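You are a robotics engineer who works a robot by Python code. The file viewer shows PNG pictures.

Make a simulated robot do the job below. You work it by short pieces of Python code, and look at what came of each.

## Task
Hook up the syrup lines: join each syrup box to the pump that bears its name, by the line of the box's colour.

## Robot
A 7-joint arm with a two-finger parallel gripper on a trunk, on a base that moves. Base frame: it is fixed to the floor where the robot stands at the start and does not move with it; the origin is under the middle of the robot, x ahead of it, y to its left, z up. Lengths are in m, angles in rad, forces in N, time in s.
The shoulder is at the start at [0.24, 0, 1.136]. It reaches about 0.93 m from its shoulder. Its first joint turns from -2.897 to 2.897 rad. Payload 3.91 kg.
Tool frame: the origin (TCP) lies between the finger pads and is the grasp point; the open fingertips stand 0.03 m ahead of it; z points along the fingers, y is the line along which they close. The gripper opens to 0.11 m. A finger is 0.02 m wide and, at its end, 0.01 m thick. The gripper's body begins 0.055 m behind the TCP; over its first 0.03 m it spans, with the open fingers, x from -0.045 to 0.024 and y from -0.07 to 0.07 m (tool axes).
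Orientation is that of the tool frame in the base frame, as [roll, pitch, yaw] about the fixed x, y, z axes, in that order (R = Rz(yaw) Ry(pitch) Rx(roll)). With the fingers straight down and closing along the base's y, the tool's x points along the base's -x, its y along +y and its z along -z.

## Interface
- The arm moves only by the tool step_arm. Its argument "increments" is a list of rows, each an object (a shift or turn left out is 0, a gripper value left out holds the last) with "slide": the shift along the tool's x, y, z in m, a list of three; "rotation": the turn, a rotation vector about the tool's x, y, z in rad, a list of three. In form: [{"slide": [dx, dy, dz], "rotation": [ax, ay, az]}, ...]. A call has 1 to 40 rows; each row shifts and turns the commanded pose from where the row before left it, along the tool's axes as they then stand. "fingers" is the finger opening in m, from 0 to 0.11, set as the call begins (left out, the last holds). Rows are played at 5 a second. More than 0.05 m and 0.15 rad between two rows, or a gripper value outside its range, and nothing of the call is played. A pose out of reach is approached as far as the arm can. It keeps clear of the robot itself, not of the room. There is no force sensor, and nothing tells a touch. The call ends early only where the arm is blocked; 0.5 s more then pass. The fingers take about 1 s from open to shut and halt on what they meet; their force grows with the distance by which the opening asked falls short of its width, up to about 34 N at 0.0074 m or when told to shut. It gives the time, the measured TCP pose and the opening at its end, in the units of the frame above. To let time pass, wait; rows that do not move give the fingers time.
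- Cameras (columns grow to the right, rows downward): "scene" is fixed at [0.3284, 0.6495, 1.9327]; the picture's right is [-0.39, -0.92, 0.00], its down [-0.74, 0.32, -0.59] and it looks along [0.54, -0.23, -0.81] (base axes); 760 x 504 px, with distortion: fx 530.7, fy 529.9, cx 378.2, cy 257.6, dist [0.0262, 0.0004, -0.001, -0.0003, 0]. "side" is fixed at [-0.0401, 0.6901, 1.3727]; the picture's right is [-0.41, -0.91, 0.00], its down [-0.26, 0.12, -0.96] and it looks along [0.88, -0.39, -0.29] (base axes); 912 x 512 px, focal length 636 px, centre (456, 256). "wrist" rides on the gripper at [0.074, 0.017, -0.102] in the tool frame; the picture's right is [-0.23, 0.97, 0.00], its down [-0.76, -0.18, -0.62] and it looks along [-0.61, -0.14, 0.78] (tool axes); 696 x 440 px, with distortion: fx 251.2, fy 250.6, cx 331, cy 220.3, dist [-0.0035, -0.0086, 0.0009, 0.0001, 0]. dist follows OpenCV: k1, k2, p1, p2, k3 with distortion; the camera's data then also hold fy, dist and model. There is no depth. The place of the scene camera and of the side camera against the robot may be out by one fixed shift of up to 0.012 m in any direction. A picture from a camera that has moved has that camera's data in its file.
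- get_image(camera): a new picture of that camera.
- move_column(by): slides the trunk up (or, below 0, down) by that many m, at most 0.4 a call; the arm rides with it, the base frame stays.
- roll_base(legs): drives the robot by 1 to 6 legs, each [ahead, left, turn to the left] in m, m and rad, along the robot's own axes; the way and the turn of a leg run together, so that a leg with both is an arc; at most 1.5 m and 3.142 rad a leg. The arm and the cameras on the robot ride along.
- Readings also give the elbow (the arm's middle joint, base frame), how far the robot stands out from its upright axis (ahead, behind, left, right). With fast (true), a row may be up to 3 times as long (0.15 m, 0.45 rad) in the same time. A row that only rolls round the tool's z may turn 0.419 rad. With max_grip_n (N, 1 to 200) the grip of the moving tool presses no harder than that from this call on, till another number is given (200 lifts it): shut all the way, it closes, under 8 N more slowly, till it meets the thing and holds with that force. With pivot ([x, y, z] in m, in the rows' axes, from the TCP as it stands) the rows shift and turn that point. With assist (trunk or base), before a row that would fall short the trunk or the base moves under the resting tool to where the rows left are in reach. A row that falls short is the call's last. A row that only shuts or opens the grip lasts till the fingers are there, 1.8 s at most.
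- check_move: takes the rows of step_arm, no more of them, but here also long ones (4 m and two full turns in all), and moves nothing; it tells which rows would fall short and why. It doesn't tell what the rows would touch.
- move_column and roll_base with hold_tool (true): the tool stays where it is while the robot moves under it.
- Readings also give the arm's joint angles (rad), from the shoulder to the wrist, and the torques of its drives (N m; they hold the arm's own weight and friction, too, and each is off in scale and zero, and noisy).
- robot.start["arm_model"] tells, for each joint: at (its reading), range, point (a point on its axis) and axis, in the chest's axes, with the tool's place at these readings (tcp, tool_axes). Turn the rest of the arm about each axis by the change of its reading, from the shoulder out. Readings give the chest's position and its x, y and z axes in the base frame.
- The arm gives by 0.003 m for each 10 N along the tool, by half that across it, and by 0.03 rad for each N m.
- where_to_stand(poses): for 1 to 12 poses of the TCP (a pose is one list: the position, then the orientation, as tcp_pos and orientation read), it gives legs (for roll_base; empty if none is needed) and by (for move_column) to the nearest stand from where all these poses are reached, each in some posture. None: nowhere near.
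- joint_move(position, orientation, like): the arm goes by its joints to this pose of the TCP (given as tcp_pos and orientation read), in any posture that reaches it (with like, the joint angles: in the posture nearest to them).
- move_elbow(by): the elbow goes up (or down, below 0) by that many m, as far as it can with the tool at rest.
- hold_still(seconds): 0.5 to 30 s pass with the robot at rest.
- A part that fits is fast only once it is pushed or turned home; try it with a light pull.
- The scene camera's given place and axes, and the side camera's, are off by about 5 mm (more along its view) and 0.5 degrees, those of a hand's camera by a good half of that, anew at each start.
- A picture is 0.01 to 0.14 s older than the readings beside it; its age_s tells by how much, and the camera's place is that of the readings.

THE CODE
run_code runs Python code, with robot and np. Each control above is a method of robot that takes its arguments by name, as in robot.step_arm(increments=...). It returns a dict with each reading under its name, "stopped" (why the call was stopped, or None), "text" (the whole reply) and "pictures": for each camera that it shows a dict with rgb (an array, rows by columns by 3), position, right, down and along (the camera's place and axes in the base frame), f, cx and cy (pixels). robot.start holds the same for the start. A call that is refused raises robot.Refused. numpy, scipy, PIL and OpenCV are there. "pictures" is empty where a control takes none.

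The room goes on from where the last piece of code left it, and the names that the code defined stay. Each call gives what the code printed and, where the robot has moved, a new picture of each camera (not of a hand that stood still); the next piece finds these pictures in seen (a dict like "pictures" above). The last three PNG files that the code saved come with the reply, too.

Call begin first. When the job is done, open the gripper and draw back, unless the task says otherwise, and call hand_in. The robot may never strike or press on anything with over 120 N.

Request:
begin()

```text
The code runs in /workdir/runs/start0.
time: 0.0
tcp_pos: [0.6191, -0.1743, 1.1271]
orientation: [-3.141, 0.001, -3.141]
finger_gap: 0.1098
joint angles: [1.487, 1.899, -1.251, 1.957, -1.143, 1.726, -2.585]
joint torques: [-0.3, 13.9, 7.07, -2.82, 0.11, 0.04, 0.08]
elbow: [0.305, -0.3334, 1.2618]
trunk travel left (down, up): [-0.651, 0.032]
robot x, y, heading: [0.0014, -0.0029, -0.004]
stands out: [0.669, 0.34, 0.34, 0.408]
chest position: [0.1404, 0.0015, 1.1353]
chest axes: [[1.0, 0.0, 0.0], [0.0, 1.0, 0.0], [0.0, 0.0, 1.0]]
at 0 s; pictures: scene, wrist, side
```

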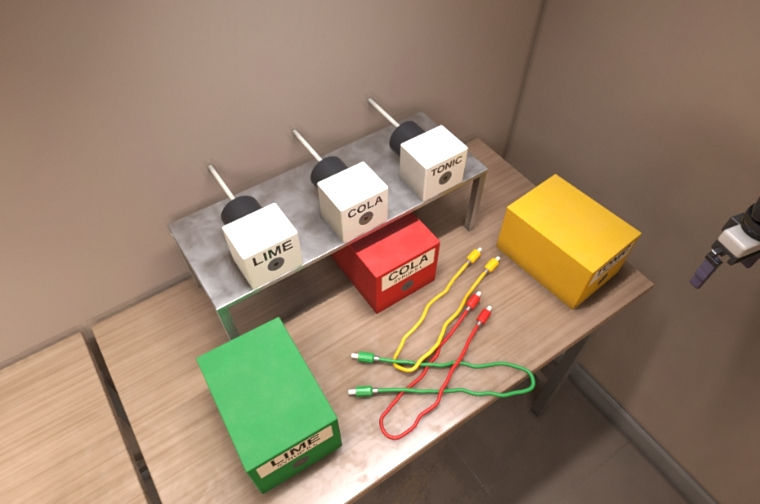

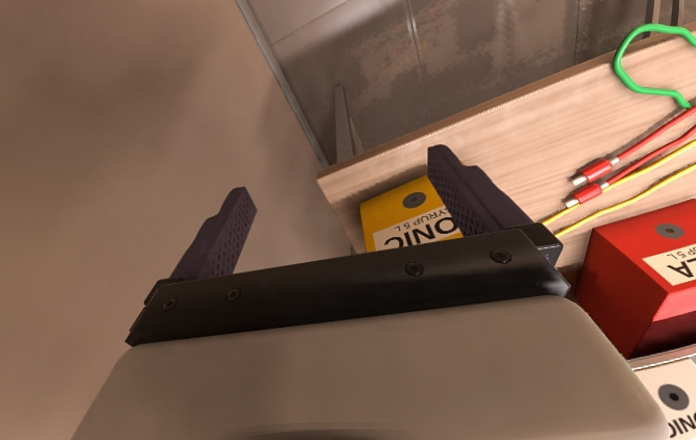

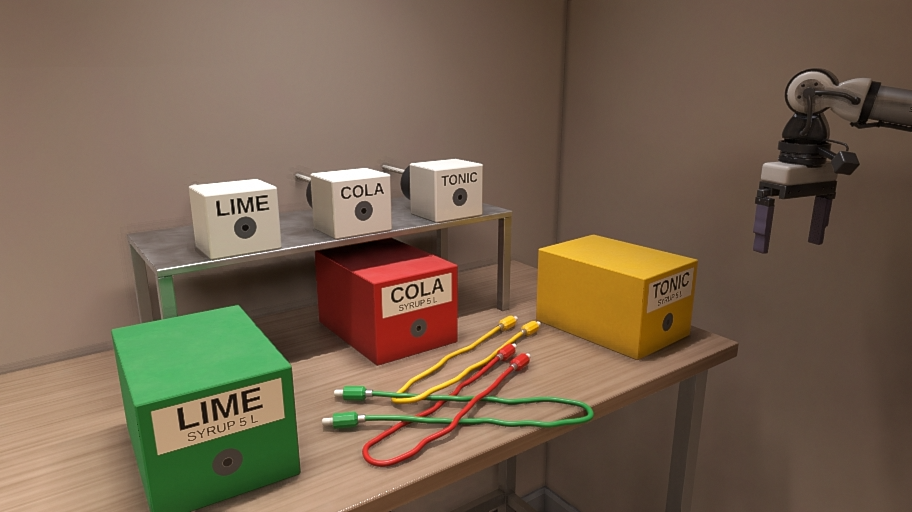

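```python
import cv2, json
from PIL import Image
S=robot.start
print(S.keys())
for k,v in S.items():
    if k not in('pictures','text'): print(k,v)
for c,p in S['pictures'].items():
    print(c,{k:v for k,v in p.items() if k!='rgb'})
def crop(p,box,s,name):
    im=Image.fromarray(p['rgb'] if isinstance(p,dict) else p).crop(box)
    im=im.resize((int(im.width*s),int(im.height*s)),Image.BICUBIC); im.save(name)
crop(S['pictures']['scene'],(330,220,560,450),5,'a.png')
crop(S['pictures']['side'],(300,290,620,480),4,'b.png')
crop(S['pictures']['side'],(170,140,520,280),4,'c.png')
```

```text
dict_keys(['stopped', 'text', 'time', 'tcp_pos', 'orientation', 'finger_gap', 'joint angles', 'joint torques', 'elbow', 'trunk travel left (down, up)', 'robot x, y, heading', 'stands out', 'chest position', 'chest axes', 'pictures', 'arm_model'])
stopped None
time 0.0
tcp_pos [0.6191, -0.1743, 1.1271]
orientation [-3.141, 0.001, -3.141]
finger_gap 0.1098
joint angles [1.487, 1.899, -1.251, 1.957, -1.143, 1.726, -2.585]
joint torques [-0.3, 13.9, 7.07, -2.82, 0.11, 0.04, 0.08]
elbow [0.305, -0.3334, 1.2618]
trunk travel left (down, up) [-0.651, 0.032]
robot x, y, heading [0.0014, -0.0029, -0.004]
stands out [0.669, 0.34, 0.34, 0.408]
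chest position [0.1404, 0.0015, 1.1353]
chest axes [[1.0, 0.0, 0.0], [0.0, 1.0, 0.0], [0.0, 0.0, 1.0]]
arm_model {'at': [1.4865, 1.89822, -1.25123, 1.95651, -1.14284, 1.72578, -2.58466], 'range': [[-2.86234, 2.86234], [-1.15192, 2.16421], [-2.56563, 2.56563], [0.03491, 2.56563], [-2.86234, 2.86234], [-2.00713, 2.00713], [-3.00197, 3.00197]], 'point': [[0.1, 0.0, 0.1], [0.1, 0.0, 0.0], [0.1086, -0.1019, 0.0347], [0.1618, -0.3333, 0.1263], [0.2734, -0.3016, 0.1586], [0.4787, -0.1737, 0.1964], [0.4787, -0.1737, 0.1264]], 'axis': [[0.0, 0.0, -1.0], [-0.9965, -0.0841, 0.0], [0.0797, -0.9435, 0.3217], [-0.3388, 0.2779, 0.8989], [0.8386, 0.5223, 0.1546], [-0.5286, 0.8488, 0.0001], [0.0001, 0.0001, -1.0]], 'slides': [False, False, False, False, False, False, False], 'tcp': [0.4787, -0.1737, -0.0086], 'tool_axes': [[-1.0, -0.0001, -0.0001], [-0.0001, 1.0, 0.0001], [0.0001, 0.0001, -1.0]]}
scene {'position': array([0.3284, 0.6495, 1.9327]), 'right': array([-0.3926, -0.9197,  0.    ]), 'down': array([-0.7414,  0.3164, -0.5918]), 'along': array([ 0.5443, -0.2323, -0.8061]), 'f': 530.7, 'cx': 378.2, 'cy': 257.6, 'fy': 529.9, 'dist': array([ 0.0262,  0.0004, -0.001 , -0.0003,  0.    ]), 'model': 'radial', 'age_s': 0.105}
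wrist {'position': array([ 0.5458, -0.1556,  1.2298]), 'right': array([ 0.2276,  0.9738, -0.0011]), 'down': array([ 0.7621, -0.1774,  0.6227]), 'along': array([ 0.6061, -0.1425, -0.7825]), 'f': 251.2, 'cx': 331.0, 'cy': 220.3, 'fy': 250.6, 'dist': array([-0.0035, -0.0086,  0.0009,  0.0001,  0.    ]), 'model': 'radial', 'age_s': 0.084}
side {'position': array([-0.0401,  0.6901,  1.3727]), 'right': array([-0.4054, -0.9141,  0.    ]), 'down': array([-0.2616,  0.116 , -0.9582]), 'along': array([ 0.8759, -0.3884, -0.2862]), 'f': 635.8, 'cx': 456.0, 'cy': 256.0, 'age_s': 0.084}
at 0 s; pictures: a.png, b.png, c.png
```

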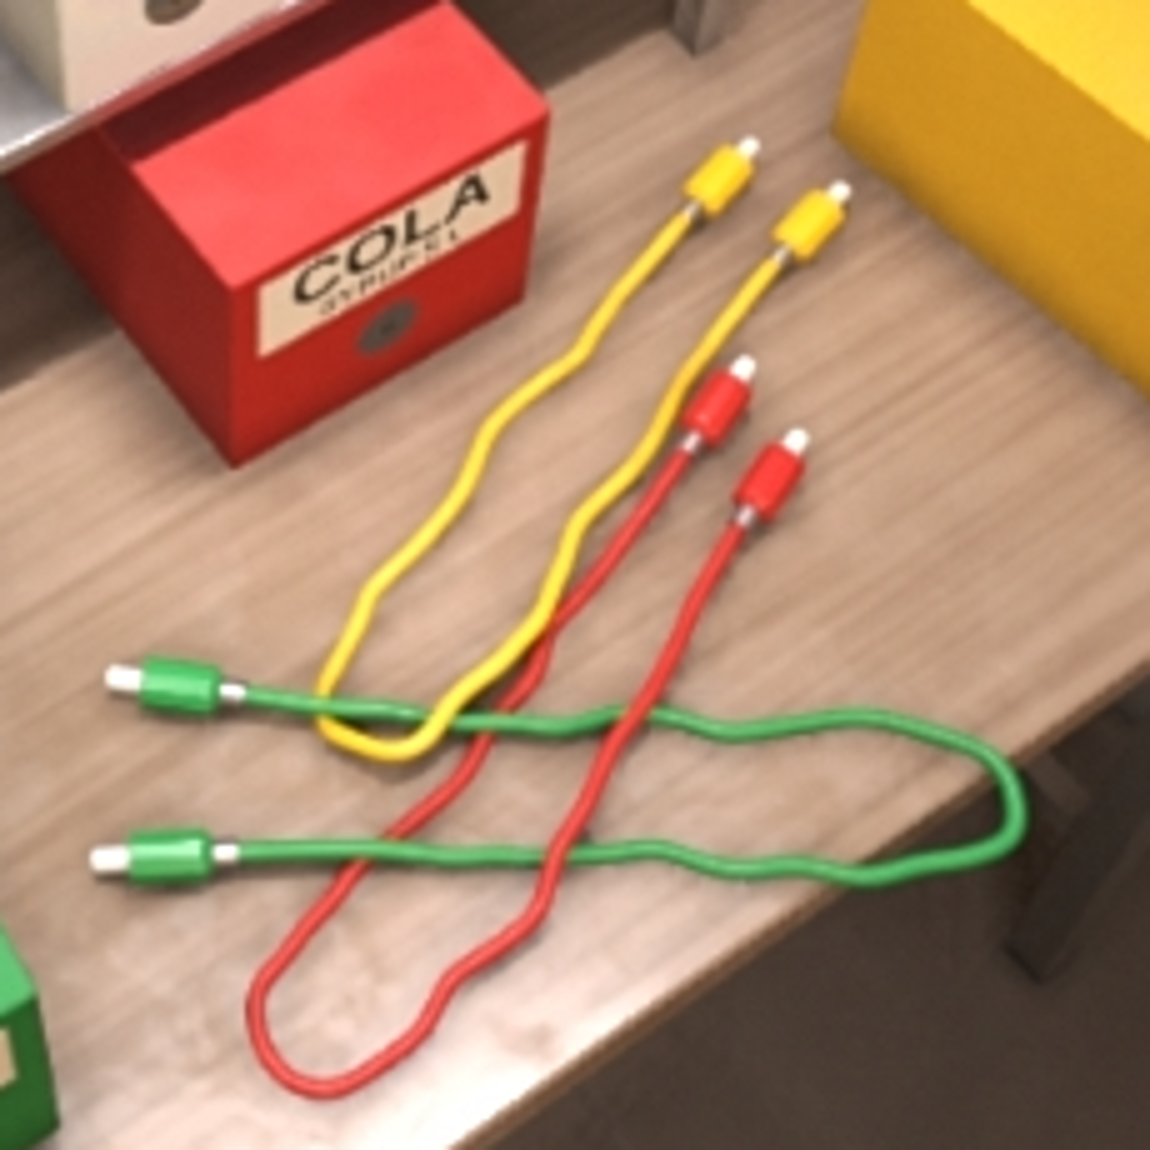

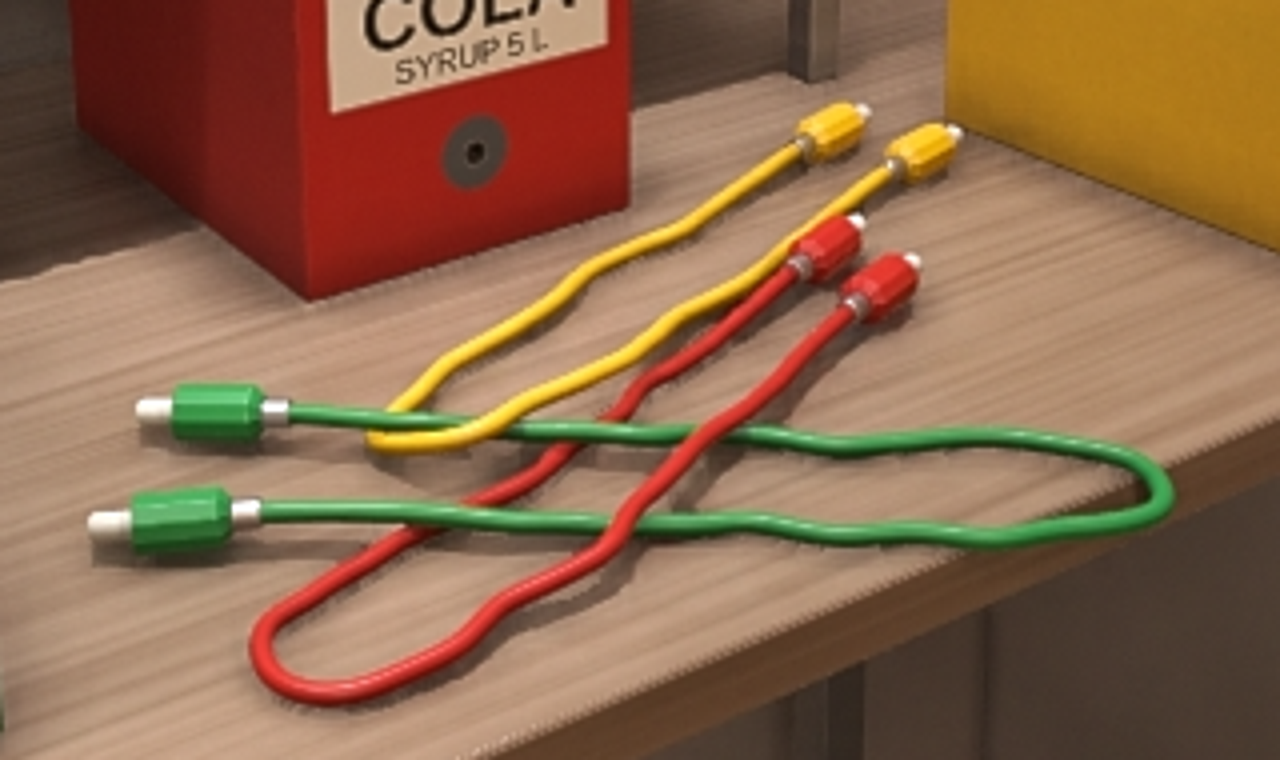

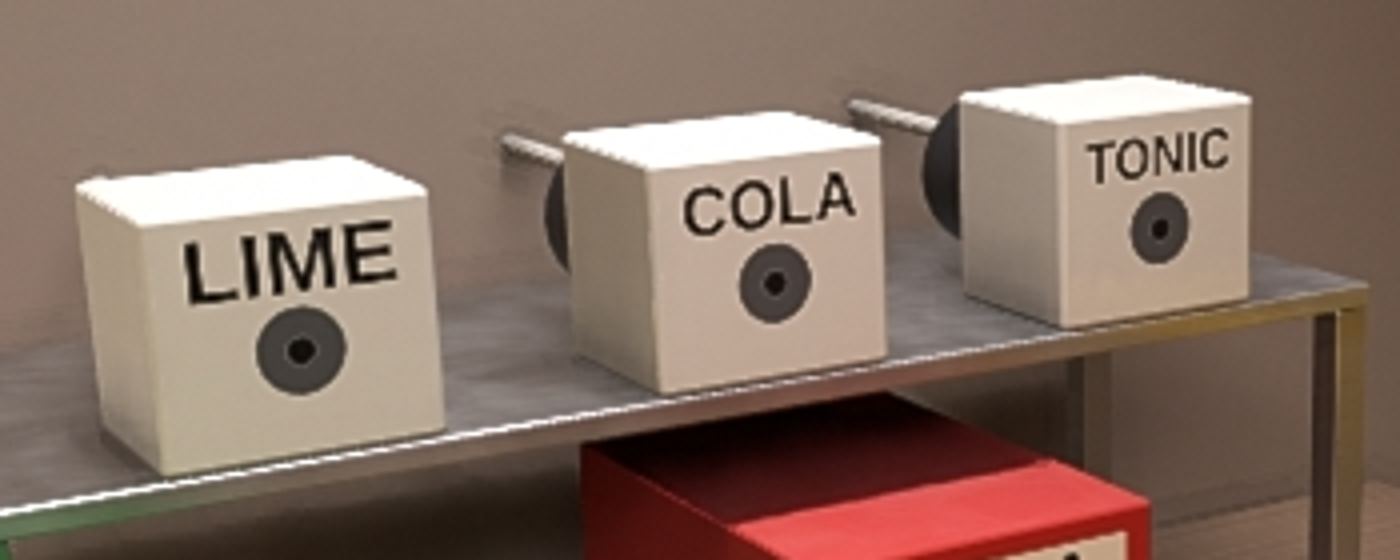

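```python
from scipy.spatial.transform import Rotation as Rot
np.set_printoptions(precision=4,suppress=True,linewidth=150)
def Kd(p):
    K=np.array([[p['f'],0,p['cx']],[0,p.get('fy',p['f']),p['cy']],[0,0,1.]])
    return K,np.array(p.get('dist',np.zeros(5)),float)
def Rc(p):
    R=np.array([p['right'],p['down'],p['along']],float).T
    u,s,vt=np.linalg.svd(R); return u@vt
def ray(p,uv):
    K,d=Kd(p)
    n=cv2.undistortPoints(np.array([[uv]],float),K,d)[0,0]
    v=Rc(p)@np.array([n[0],n[1],1.]); return np.array(p['position'],float),v/np.linalg.norm(v)
def proj(p,X):
    K,d=Kd(p); X=np.atleast_2d(X).astype(float)
    Xc=(X-p['position'])@Rc(p)
    return cv2.projectPoints(Xc,np.zeros(3),np.zeros(3),K,d)[0][:,0,:]
def tri(obs):
    A=np.zeros((3,3));b=np.zeros(3);rs=[]
    for p,uv in obs:
        o,v=ray(p,uv);M=np.eye(3)-np.outer(v,v);A+=M;b+=M@o;rs.append((o,M))
    X=np.linalg.solve(A,b)
    return X,np.array([np.linalg.norm(M@(X-o)) for o,M in rs])
def onplane(p,uv,val,ax=2):
    o,v=ray(p,uv); return o+v*(val-o[ax])/v[ax]
sc=S['pictures']['scene'];sd=S['pictures']['side'];wr=S['pictures']['wrist']
A=lambda x,y:(330+x/5-.5,220+y/5-.5)
B=lambda x,y:(300+x/4-.5,290+y/4-.5)
C=lambda x,y:(170+x/4-.5,140+y/4-.5)
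pts={'limeP':((276,264),C(301,350)),'colaP':((366.5,218),C(774,283)),'tonicP':((445,177.5),C(1159,228)),
'colaB':(A(388,325),B(475,152)),'limeB':((300,461),(227,461)),'tonicB':((603,279),(667,322)),
'colacornerL':(A(234,467),B(308,300)),'colacornerR':(A(524,299),B(628,205)),
'g1tip':(A(106,678),B(137,410)),'g1':(A(180,686),B(217,412)),'g1back':(A(245,692),B(288,411)),
'g2tip':(A(92,859),B(88,525)),'g2':(A(168,856),B(180,519)),'g2back':(A(238,852),B(260,511)),
'y1tip':(A(754,141),B(868,108)),'y1':(A(719,179),B(831,132)),'y2tip':(A(845,185),B(960,130)),'y2':(A(810,224),B(921,153)),
'r1tip':(A(747,358),B(862,218)),'r1':(A(717,405),B(828,246)),'r2tip':(A(800,432),B(918,258)),'r2':(A(770,481),B(884,286)),
'tablecorner':((653,285),(738,344)),'shelfFR':((487,169),C(1366,285)),'shelfFL':((216,306),(159,270)),
'limeTL':((247,473),(137,406)),'limeTR':((337,417),(291,364)),'limeBackR':((279,318),(238,306)),'limeBackL':((198,358),(112,329)),
'tonicTL':((588,275),(647,281)),'tonicTR':((641,233),(698,259)),'tonicBackL':((507,207),(538,249)),'tonicBackR':((556,174),(592,235)),
}
for k,(a,b) in pts.items():
    X,e=tri([(sc,a),(sd,b)]);print(k,X,e)
```

```text
limeP [0.9204 0.6025 1.1449] [0.003 0.003]
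colaP [0.9574 0.4105 1.1458] [0.0044 0.0044]
tonicP [0.9946 0.2201 1.1468] [0.0044 0.0044]
colaB [0.9014 0.339  0.9467] [0.0036 0.0036]
limeB [0.6327 0.6733 0.9455] [0.0011 0.0011]
tonicB [ 0.7441 -0.064   0.9495] [0.006 0.006]
colacornerL [0.8861 0.4196 0.9004] [0.0033 0.0033]
colacornerR [0.9158 0.2607 0.9021] [0.0042 0.0042]
g1tip [0.8081 0.5102 0.9086] [0.0024 0.0024]
g1 [0.7919 0.4837 0.9101] [0.0028 0.0028]
g1back [0.7776 0.4603 0.9126] [0.0031 0.0031]
g2tip [0.7359 0.5445 0.9086] [0.0024 0.0024]
g2 [0.7244 0.5157 0.9101] [0.002 0.002]
g2back [0.714  0.4899 0.9128] [0.0025 0.0025]
y1tip [0.9478 0.1213 0.9139] [0.0036 0.0036]
y1 [0.9368 0.1467 0.9101] [0.0042 0.0042]
y2tip [0.9083 0.0941 0.913 ] [0.0036 0.0036]
y2 [0.8964 0.121  0.9108] [0.0046 0.0046]
r1tip [0.8407 0.1848 0.9128] [0.0029 0.0029]
r1 [0.825  0.2093 0.9111] [0.0034 0.0034]
r2tip [0.7974 0.1821 0.9121] [0.0028 0.0028]
r2 [0.781  0.2072 0.9117] [0.0032 0.0032]
tablecorner [ 0.7065 -0.1971  0.8988] [0.005 0.005]
shelfFR [1.0168 0.1002 1.1052] [0.0043 0.0043]
shelfFL [0.9073 0.7255 1.0978] [0.0014 0.0014]
limeTL [0.6191 0.7534 1.0409] [0.0001 0.0001]
limeTR [0.6469 0.5917 1.0434] [0.0019 0.0019]
limeBackR [0.8731 0.627  1.0405] [0.0026 0.0026]
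limeBackL [0.8498 0.787  1.0415] [0.0029 0.0029]
tonicTL [0.7226 0.0168 1.0406] [0.0014 0.0014]
tonicTR [ 0.7681 -0.1413  1.0471] [0.0044 0.0044]
tonicBackL [0.9455 0.0794 1.0445] [0.0047 0.0047]
tonicBackR [ 0.9895 -0.0765  1.0451] [0.0068 0.0068]
at 0 s; pictures: none, as the robot has not moved
```

```python
st=dict(S)
def RU(psi,th,cfg='U'):
    psi=np.radians(psi);th=np.radians(th)
    z=np.array([np.sin(th)*np.cos(psi),np.sin(th)*np.sin(psi),-np.cos(th)])
    x=np.array([np.cos(th)*np.cos(psi),np.cos(th)*np.sin(psi),np.sin(th)])
    if cfg=='B': x=-x
    return np.array([x,np.cross(z,x),z]).T
def eul(R): return Rot.from_matrix(R).as_euler('xyz').tolist()
def cur(): return np.array(st['tcp_pos']),Rot.from_euler('xyz',st['orientation']).as_matrix()
def upd(r):
    for k,v in r.items():
        if k!='pictures': st[k]=v
    if r.get('stopped'): print('STOPPED',r['stopped'])
    return r
def show():
    p,R=cur();print('t',st['time'],'p',p,'z',R[:,2],'x',R[:,0],'gap',st['finger_gap'],'q',st['joint angles'],'elb',st['elbow'])
def mkrows(p0,R0,way,step=0.03,ang=0.12):
    rows=[]
    for p1,R1 in way:
        p1=np.array(p1,float);rv=Rot.from_matrix(R0.T@R1).as_rotvec()
        n=max(1,int(np.ceil(np.linalg.norm(p1-p0)/step)),int(np.ceil(np.linalg.norm(rv)/ang)))
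        for i in range(n):
            Ri=R0@Rot.from_rotvec(rv*i/n).as_matrix()
            rows.append({'slide':(Ri.T@(p1-p0)/n).tolist(),'rotation':(rv/n).tolist()})
        p0,R0=p1,R1
    return rows
poses=[]
for P,psi in [((0.92,0.60,1.145),11),((0.995,0.22,1.146),11),((0.901,0.339,0.946),11),((0.633,0.673,0.946),9),((0.744,-0.064,0.946),16),((0.79,0.484,0.911),58),((0.724,0.516,0.911),68),((0.896,0.121,0.911),-66),((0.781,0.207,0.911),-57)]:
    d=np.array([np.cos(np.radians(psi)),np.sin(np.radians(psi)),0])
    poses.append((np.array(P)-0.035*d+[0,0,0.018]).tolist()+eul(RU(psi,45)))
r=robot.where_to_stand(poses=poses);print(r['text'])
print(S['text'])
```

```text
legs: [[0.15, 0.15, 0.0]]
by: 0.0
time: 0.0
tcp_pos: [0.6191, -0.1743, 1.1271]
orientation: [-3.141, 0.001, -3.141]
finger_gap: 0.1098
joint angles: [1.487, 1.899, -1.251, 1.957, -1.143, 1.726, -2.585]
joint torques: [-0.3, 13.9, 7.07, -2.82, 0.11, 0.04, 0.08]
elbow: [0.305, -0.3334, 1.2618]
trunk travel left (down, up): [-0.651, 0.032]
robot x, y, heading: [0.0014, -0.0029, -0.004]
stands out: [0.669, 0.34, 0.34, 0.408]
chest position: [0.1404, 0.0015, 1.1353]
chest axes: [[1.0, 0.0, 0.0], [0.0, 1.0, 0.0], [0.0, 0.0, 1.0]]
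at 0 s; pictures: scene, wrist, side
```

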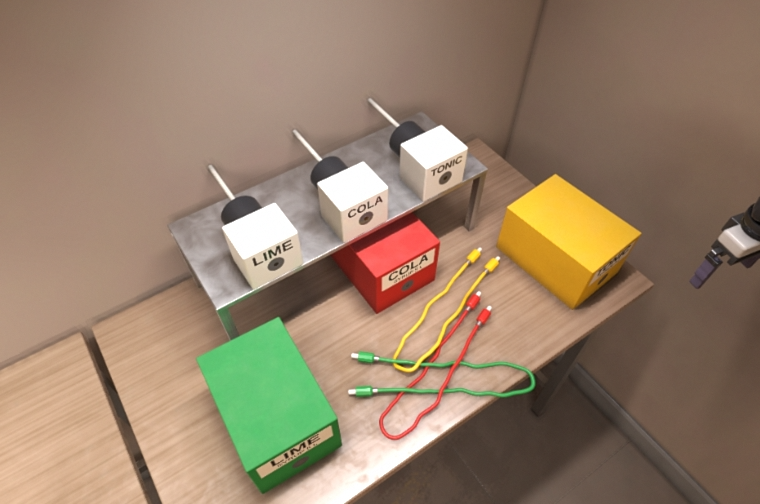

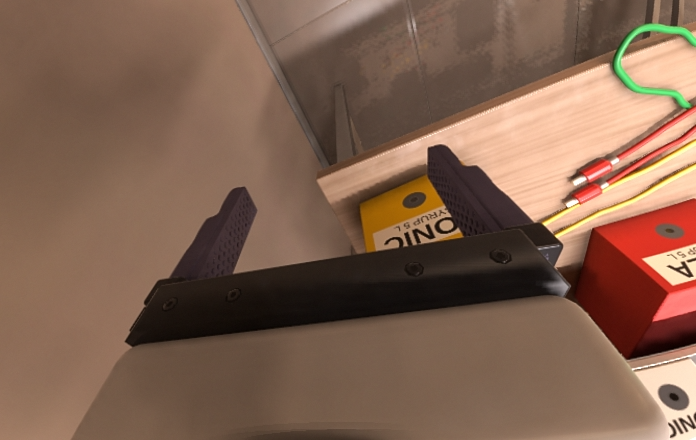

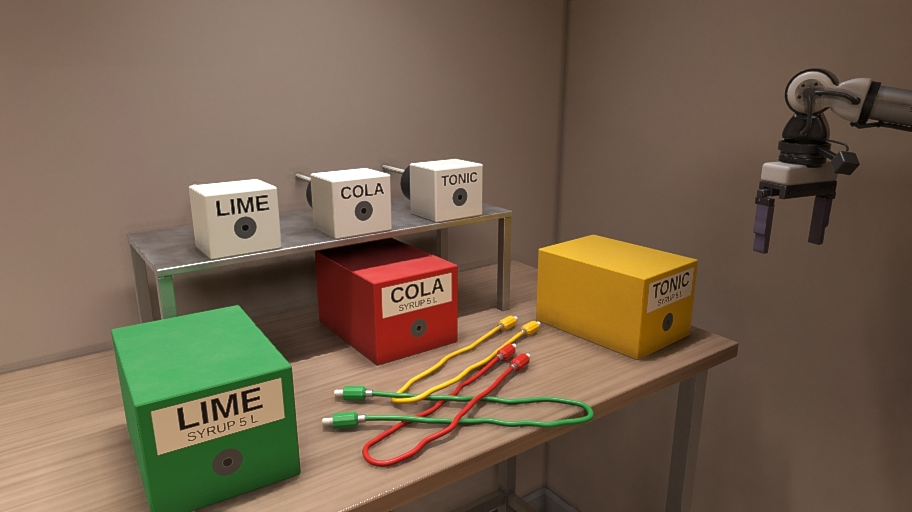

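```python
cmd=None
def go(way,step=0.03,ang=0.12,fingers=None,grip=None,frommeas=False,check=True,**kw):
    global cmd
    if isinstance(way,tuple): way=[way]
    p0,R0=cur() if (cmd is None or frommeas) else cmd
    rows=mkrows(p0,R0,way,step,ang)
    if check and len(rows)<=40:
        c=robot.check_move(increments=rows)
        globals()['lastcheck']=c
    for i in range(0,len(rows),40):
        a=dict(increments=rows[i:i+40],**kw)
        if fingers is not None:a['fingers']=fingers
        if grip is not None:a['max_grip_n']=grip
        r=upd(robot.step_arm(**a))
        if r.get('stopped'): cmd=None; print(r['text']); return False
    cmd=(np.array(way[-1][0],float),way[-1][1])
    p,R=cur()
    print('at',p,'err mm',(p-cmd[0])*1000,'rot err',Rot.from_matrix(R@cmd[1].T).as_rotvec(),'gap',st['finger_gap'])
    return True
p,R=cur()
go([(p+[0,0,0.12],R),(p+[0,0,0.12],RU(90,0)),(p+[0,0,0.12],RU(0,0))],ang=0.14)
print(lastcheck['text'])
show()
r=upd(robot.roll_base(legs=[[0.13,0.20,0.0],[0,0,0.19]]));print(r['text']);cmd=None
```

```text
at [ 0.619  -0.175   1.2474] err mm [-0.1 -0.7  0.3] rot err [ 0.0016 -0.001  -0.003 ] gap 0.1098
every row is in reach
t 6.5 p [ 0.619  -0.175   1.2474] z [ 0.001   0.0016 -1.    ] x [ 1.    -0.003  0.001] gap 0.1098 q [1.401, 1.979, -1.051, 1.716, -1.045, 1.976, 0.538] elb [0.3275, -0.3143, 1.2934]
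time: 9.8
tcp_pos: [0.771, 0.1497, 1.2481]
orientation: [-3.14, 0.0, 0.198]
finger_gap: 0.1098
joint angles: [1.401, 1.981, -1.051, 1.716, -1.044, 1.976, 0.536]
joint torques: [-0.23, 13.66, 6.81, -3.06, 0.09, -0.03, 0.08]
elbow: [0.5121, -0.0432, 1.2956]
trunk travel left (down, up): [-0.65, 0.032]
robot x, y, heading: [0.131, 0.1997, 0.2]
stands out: [0.72, 0.34, 0.34, 0.387]
chest position: [0.2659, 0.2259, 1.1355]
chest axes: [[0.9799, 0.1997, -0.0001], [-0.1997, 0.9799, 0.0], [0.0001, 0.0001, 1.0]]
at 10 s; pictures: scene, wrist, side
```

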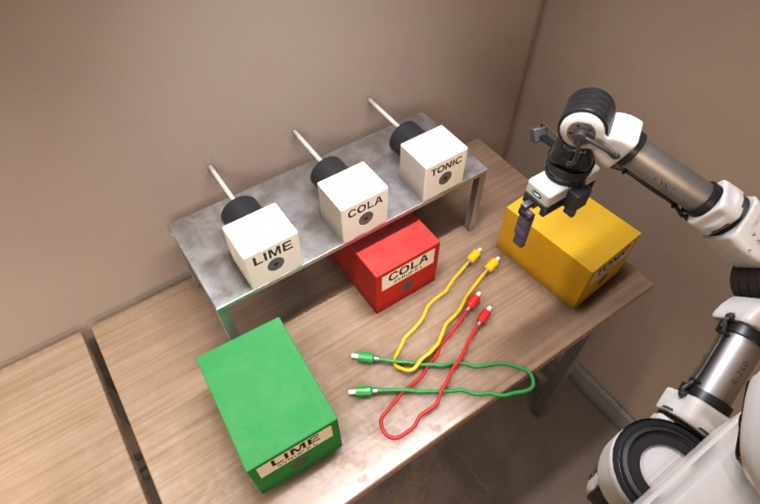

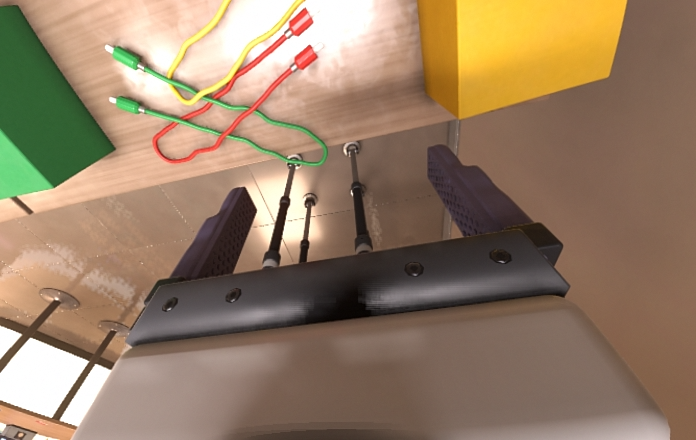

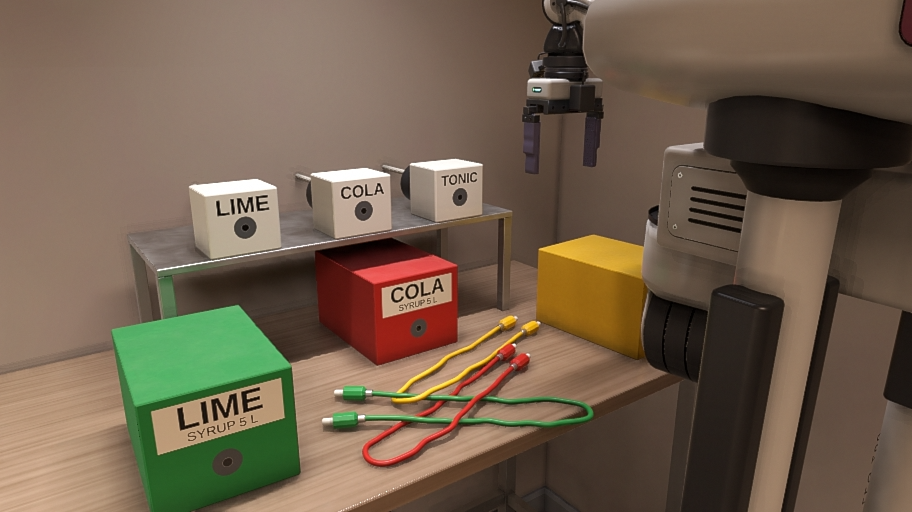

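```python
views={}
def snap(name,cam='wrist'):
    p=robot.get_image(camera=cam)['pictures'][cam]; p=dict(p); p['tcp']=cur(); views[name]=p; return p
go([([0.76,0.25,1.2],RU(11,45)),([0.70,0.33,1.0],RU(11,45))]);print(lastcheck['text']);show()
p=snap('lines1');crop(p,(0,0,696,300),2.5,'a.png')
```

```text
at [0.739  0.2806 1.134 ] err mm [ 39.  -49.4 134. ] rot err [0.0036 0.0021 0.003 ] gap 0.1098
would fall short: row 10, 11, 12, 13, 14, 15 (row 10: joint 4 at its end (1 is at the shoulder); short by 0.009 m and 0.0 rad; the last pose is in reach with the trunk moved by -0.2 m; with assist the robot looks for a place from which the rows are in reach)
t 12.1 p [0.739  0.2806 1.134 ] z [ 0.6922  0.1395 -0.7081] x [0.6952 0.1344 0.7061] gap 0.1098 q [1.527, 1.773, -1.051, 2.562, -1.738, 1.33, 1.178] elb [0.4781, -0.082, 1.2238]
at 12 s; pictures: scene, wrist, side, a.png
```

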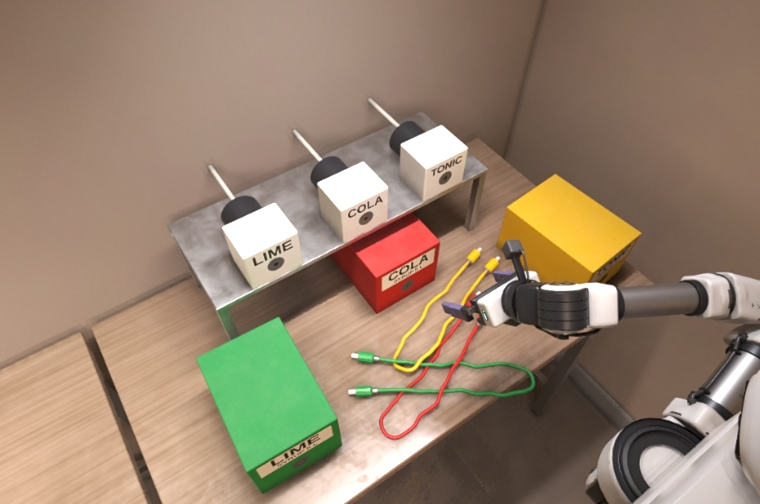

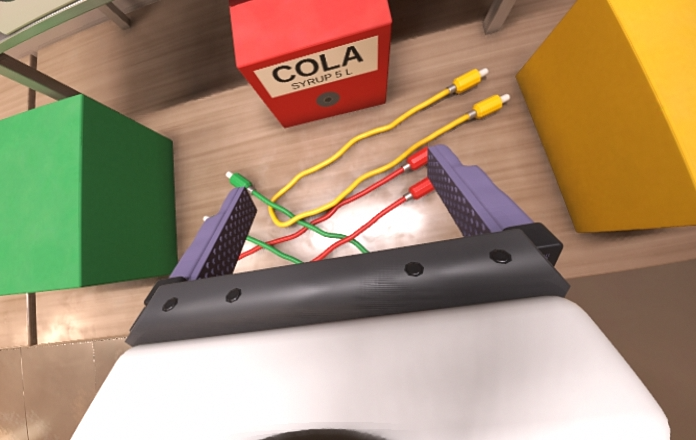

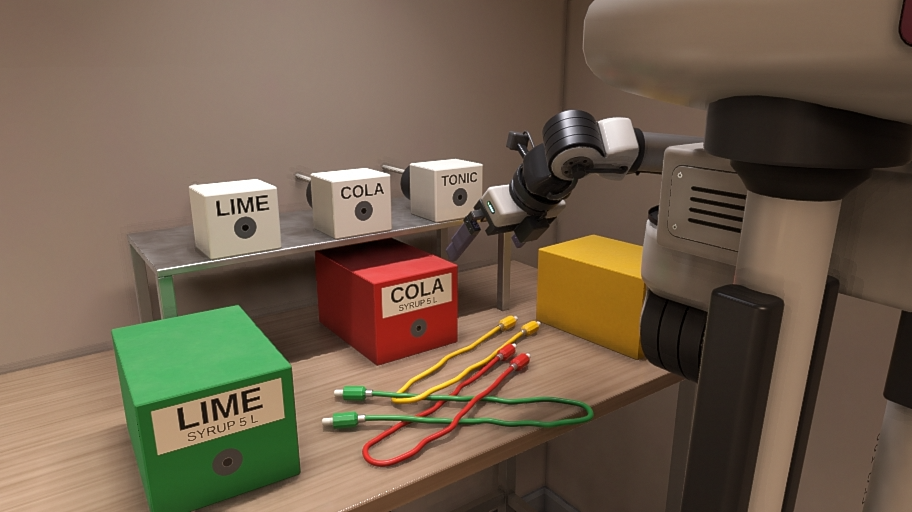

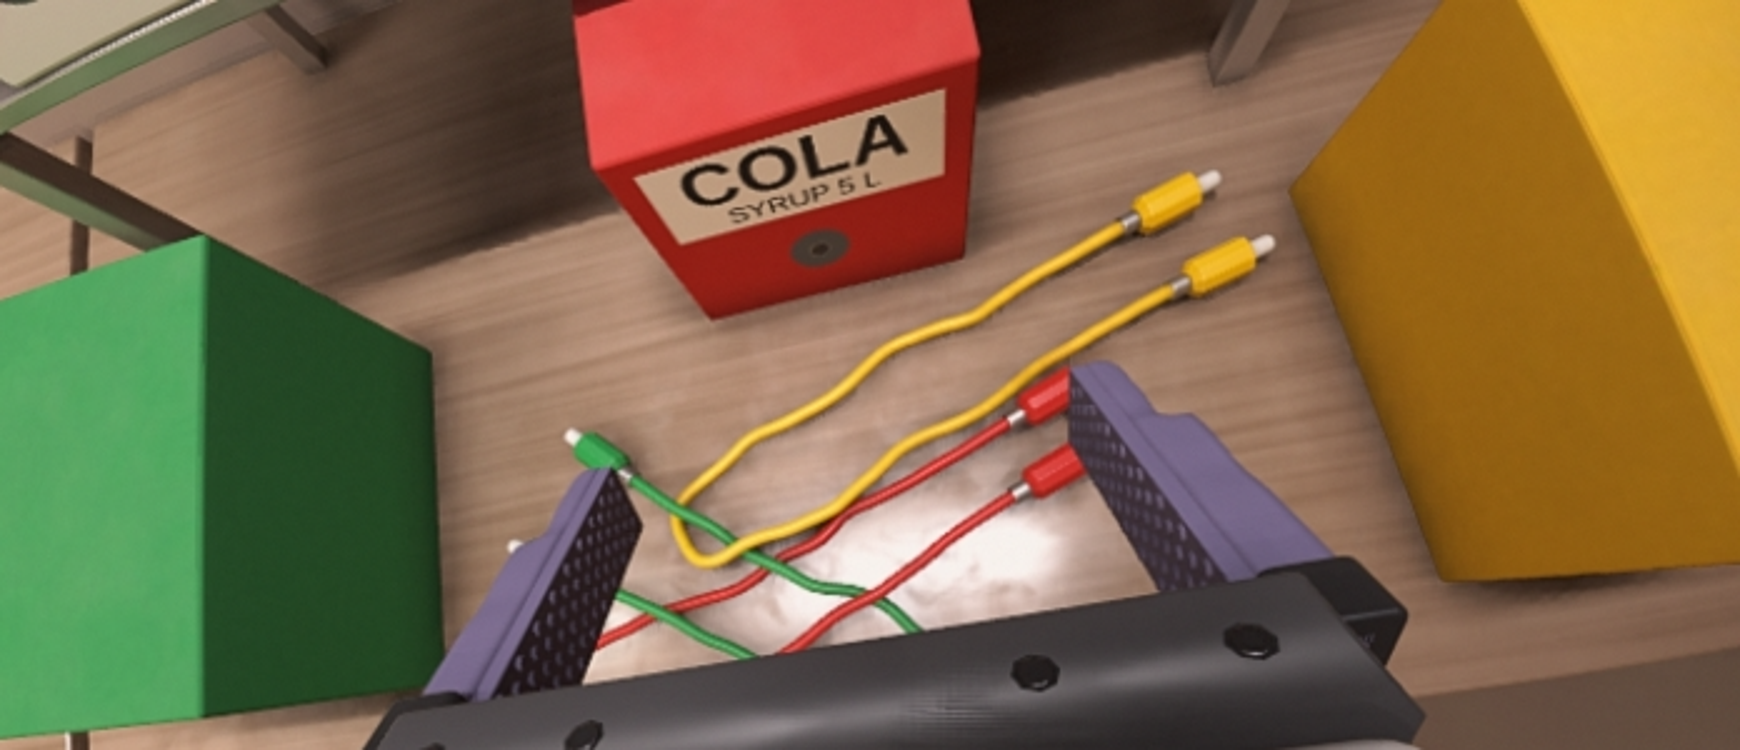

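```python
from scipy.optimize import least_squares
AM=S['arm_model'];q0=np.array(AM['at']);QR=np.array(AM['range']);PT=np.array(AM['point']);AX=np.array(AM['axis']);AX/=np.linalg.norm(AX,axis=1)[:,None]
def fkc(q):
    R=np.eye(3);t=np.zeros(3);P=[]
    for i in range(7):
        P.append(R@PT[i]+t)
        Ri=Rot.from_rotvec(AX[i]*(q[i]-q0[i])).as_matrix()
        t=t+R@(PT[i]-Ri@PT[i]);R=R@Ri
    return R@np.array(AM['tcp'])+t,R@np.array(AM['tool_axes']).T,np.array(P)
def chest(): return np.array(st['chest position']),np.array(st['chest axes']).T
def fk(q,ch=None):
    c,Rr=ch or chest();p,R,P=fkc(q);return c+Rr@p,Rr@R,c+P@Rr.T
print(fk(st['joint angles']),st['tcp_pos'],st['elbow'])
for q in ([0]*7,):print(fkc(np.array(q,float)))
def go(way,step=0.03,ang=0.12,fingers=None,grip=None,frommeas=False,check=True,quiet=False,**kw):
    global cmd
    if isinstance(way,tuple): way=[way]
    p0,R0=cur() if (cmd is None or frommeas) else cmd
    rows=mkrows(p0,R0,way,step,ang)
    for i in range(0,len(rows),40):
        if check:
            c=robot.check_move(increments=rows[i:i+40])
            if 'every row is in reach' not in c['text']:
                if i>0: cmd=None
                raise RuntimeError('check: chunk %d of %d rows: '%(i,len(rows))+c['text'])
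        a=dict(increments=rows[i:i+40],**kw)
        if fingers is not None:a['fingers']=fingers
        if grip is not None:a['max_grip_n']=grip
        r=upd(robot.step_arm(**a));globals()['last']=r
        if r.get('stopped'): cmd=None; print(r['text']); return False
    cmd=(np.array(way[-1][0],float),way[-1][1])
    p,R=cur();e=(p-cmd[0])*1000
    if not quiet: print('at',p,'err mm',e.round(1),'rot err',Rot.from_matrix(R@cmd[1].T).as_rotvec().round(3),'gap',st['finger_gap'])
    if np.linalg.norm(e)>12: cmd=None; print(r['text']); return False
    return True
cmd=None
```

```text
(array([0.7386, 0.2809, 1.1338]), array([[ 0.6942,  0.1943,  0.6931],
       [ 0.1341, -0.9809,  0.1406],
       [ 0.7072, -0.0046, -0.707 ]]), array([[ 0.3637,  0.2458,  1.2356],
       [ 0.3637,  0.2458,  1.1356],
       [ 0.3893,  0.1432,  1.1573],
       [ 0.4781, -0.0855,  1.2251],
       [ 0.5355,  0.0162,  1.2547],
       [ 0.5965,  0.252 ,  1.2788],
       [ 0.645 ,  0.2619,  1.2293]])) [0.739, 0.2806, 1.134] [0.4781, -0.082, 1.2238]
(array([ 0.1002, -0.    , -0.925 ]), array([[-1.    ,  0.0002,  0.0002],
       [ 0.0002,  1.    ,  0.0002],
       [-0.0002,  0.0002, -1.    ]]), array([[ 0.1   ,  0.    ,  0.1   ],
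       [ 0.1   ,  0.    ,  0.    ],
       [ 0.1   ,  0.    , -0.108 ],
       [ 0.1353, -0.    , -0.36  ],
       [ 0.1   , -0.    , -0.4752],
       [ 0.1001, -0.    , -0.72  ],
       [ 0.1001, -0.    , -0.79  ]]))
at 12 s; pictures: none, as the robot has not moved
```

```python
tr={'y':[(688,218),(625,290),(575,360),(495,420),(465,495),(375,590),(325,690),(330,735),(390,755),(430,735),(450,700),(540,625),(575,530),(640,460),(690,370),(775,265)],
'r':[(685,452),(620,550),(555,630),(530,685),(490,730),(460,785),(390,835),(330,900),(262,990),(258,1040),(290,1080),(335,1090),(420,1040),(455,980),(535,915),(555,860),(610,745),(655,690),(690,610),(738,525)],
'g':[(245,692),(400,712),(550,727),(620,712),(735,733),(860,716),(980,745),(1015,800),(1005,850),(860,878),(790,868),(735,872),(650,850),(450,855),(238,852)]}
for k,v in tr.items():
    P=np.array([onplane(sc,A(*u),0.906) for u in v]);print(k,np.linalg.norm(np.diff(P,axis=0),axis=1).sum());print(P[:,:2].round(3).tolist())
def ik(p,R,qs,ch,w=0.002):
    def f(q):
        a,b,_=fk(q,ch);return np.r_[a-p,0.3*Rot.from_matrix(b@R.T).as_rotvec(),w*(q-qs)]
    s=least_squares(f,np.clip(qs,QR[:,0]+.03,QR[:,1]-.03),bounds=(QR[:,0]+.02,QR[:,1]-.02))
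    return s.x,np.linalg.norm(s.fun[:6])
def chs(x,y,h,z=1.135):
    Rz=Rot.from_euler('z',h).as_matrix();return np.array([x,y,z])+Rz@[0.139,0,0],Rz
T={'limeP':((0.92,0.60,1.145),11),'tonicP':((0.995,0.22,1.146),11),'colaB':((0.901,0.339,0.946),11),'limeB':((0.633,0.673,0.946),9),'tonicB':((0.744,-0.064,0.946),16),'g1':((0.79,0.484,0.911),58),'g2':((0.724,0.516,0.911),68),'y2':((0.896,0.121,0.911),-66),'r2':((0.781,0.207,0.911),-57),'mid':((0.70,0.33,0.98),11)}
for base in [(0.03,0.2,0.2),(0.03,0.3,0.2)]:
  print(base)
  for k,(P,psi) in T.items():
    d=np.array([np.cos(np.radians(psi)),np.sin(np.radians(psi)),0])
    q,e=ik(np.array(P)-0.035*d+[0,0,0.018],RU(psi,40),np.array([1.3,1.8,-1.05,2.0,-1.2,1.3,1.0]),chs(*base))
    print(k,q.round(2),round(e,4),fk(q,chs(*base))[2][3])
```

```text
y 0.6702765977204305
[[0.924, 0.165], [0.899, 0.212], [0.873, 0.252], [0.859, 0.3], [0.829, 0.329], [0.802, 0.386], [0.768, 0.425], [0.748, 0.431], [0.73, 0.412], [0.732, 0.393], [0.743, 0.378], [0.759, 0.328], [0.794, 0.293], [0.815, 0.249], [0.848, 0.206], [0.884, 0.141]]
r 0.6826712987439651
[[0.81, 0.229], [0.778, 0.279], [0.755, 0.323], [0.736, 0.344], [0.724, 0.369], [0.707, 0.391], [0.699, 0.427], [0.683, 0.46], [0.66, 0.5], [0.643, 0.509], [0.624, 0.504], [0.614, 0.49], [0.618, 0.451], [0.634, 0.429], [0.645, 0.388], [0.663, 0.37], [0.698, 0.326], [0.713, 0.297], [0.74, 0.265], [0.769, 0.226]]
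g 0.6725591822997974
[[0.78, 0.456], [0.746, 0.4], [0.715, 0.345], [0.71, 0.315], [0.683, 0.276], [0.669, 0.224], [0.638, 0.185], [0.612, 0.185], [0.595, 0.2], [0.608, 0.26], [0.623, 0.284], [0.63, 0.305], [0.651, 0.332], [0.681, 0.408], [0.716, 0.486]]
(0.03, 0.2, 0.2)
limeP [ 0.31  1.94 -1.55  1.3  -1.82  1.32  1.06] 0.0 [0.6012 0.2458 1.2667]
tonicP [ 1.03  1.84 -1.39  1.38 -1.62  1.15  0.45] 0.0 [0.5244 0.017  1.2354]
colaB [ 1.02  1.6  -1.62  1.9  -2.15  1.1   1.04] 0.0 [0.5352 0.0079 1.1421]
limeB [ 0.09  1.69 -1.69  2.   -2.15  1.68  1.96] 0.0 [0.6161 0.3213 1.1753]
tonicB [ 1.98  1.4  -1.48  1.89 -1.57  1.02 -0.22] 0.0 [ 0.2248 -0.1073  1.0766]
g1 [ 0.99  1.49 -1.65  1.99 -1.85  0.85  0.27] 0.0 [0.5423 0.0183 1.1032]
g2 [ 0.98  1.48 -1.66  2.11 -1.82  0.86  0.2 ] 0.0 [0.5432 0.0199 1.0997]
y2 [ 0.9   1.67 -1.8   1.54 -2.1   1.64  2.01] 0.0 [0.5607 0.0419 1.1614]
r2 [ 0.96  1.69 -1.78  2.03 -2.09  1.78  2.26] 0.0 [0.5475 0.0253 1.17  ]
mid [ 1.29  1.66 -1.52  2.55 -2.16  1.34  1.36] 0.0012 [ 0.4604 -0.0547  1.1675]
(0.03, 0.3, 0.2)
limeP [ 0.59  1.96 -1.49  1.52 -1.78  1.28  1.03] 0.0 [0.585  0.2531 1.2731]
tonicP [ 1.14  1.79 -1.35  1.29 -1.56  1.16  0.22] 0.0 [0.4994 0.086  1.22  ]
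colaB [ 1.24  1.58 -1.62  1.9  -2.07  1.    0.83] 0.0 [0.478  0.0556 1.1379]
limeB [ 0.36  1.69 -1.67  2.29 -2.18  1.69  1.97] 0.0 [0.623  0.3245 1.1756]
tonicB [ 1.93  1.33 -1.36  1.57 -1.48  1.16 -0.52] 0.0 [ 0.2436 -0.0051  1.0568]
g1 [ 1.23  1.45 -1.62  2.03 -1.69  0.88 -0.02] 0.0 [0.4773 0.0589 1.0883]
g2 [ 1.26  1.43 -1.64  2.16 -1.66  0.9  -0.1 ] 0.0 [0.4699 0.0546 1.0821]
y2 [ 1.07  1.66 -1.79  1.52 -2.15  1.54  1.87] 0.0 [0.5221 0.0949 1.1591]
r2 [ 1.21  1.68 -1.77  2.07 -2.19  1.68  2.07] 0.0 [0.4832 0.0613 1.1662]
mid [ 1.65  1.6  -1.5   2.55 -2.07  1.17  1.02] 0.0014 [ 0.3413 -0.0057  1.1486]
at 12 s; pictures: none, as the robot has not moved
```

```python
r=upd(robot.roll_base(legs=[[-0.095,0.05,0.0]]));cmd=None;show();print(st['robot x, y, heading'])
def hd(psi): return np.array([np.cos(np.radians(psi)),np.sin(np.radians(psi)),0])
def lat(psi): return hd(psi+90)
UP=np.array([0,0,1.])
go(([0.74,0.36,1.0],RU(11,35)));show()
p=snap('lines2');crop(p,(100,0,596,280),3,'a.png')
go(([0.80,0.32,0.98],RU(11,45)));show()
p=snap('cola1');crop(p,(180,0,480,200),4,'b.png')
```

```text
t 13.6 p [0.6351 0.3112 1.134 ] z [ 0.6914  0.1433 -0.7081] x [0.6947 0.1372 0.7061] gap 0.1098 q [1.529, 1.773, -1.051, 2.56, -1.735, 1.33, 1.175] elb [0.3721, -0.0554, 1.227]
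[0.0265, 0.2252, 0.204]
at [0.7397 0.3582 1.0022] err mm [-0.3 -1.8  2.2] rot err [ 0.001 -0.003 -0.004] gap 0.1098
t 15.3 p [0.7397 0.3582 1.0022] z [ 0.5659  0.1083 -0.8173] x [0.8029 0.1528 0.5761] gap 0.1098 q [1.178, 1.705, -1.532, 2.26, -2.009, 1.255, 1.203] elb [0.4905, -0.0001, 1.1849]
at [0.8014 0.3185 0.9818] err mm [ 1.4 -1.5  1.8] rot err [-0.004 -0.002 -0.003] gap 0.1098
t 16.3 p [0.8014 0.3185 0.9818] z [ 0.6962  0.1304 -0.706 ] x [0.6929 0.1354 0.7082] gap 0.1098 q [1.248, 1.614, -1.62, 2.168, -2.26, 1.086, 1.131] elb [0.4704, -0.0174, 1.1486]
at 16 s; pictures: scene, wrist, side, a.png, b.png
```

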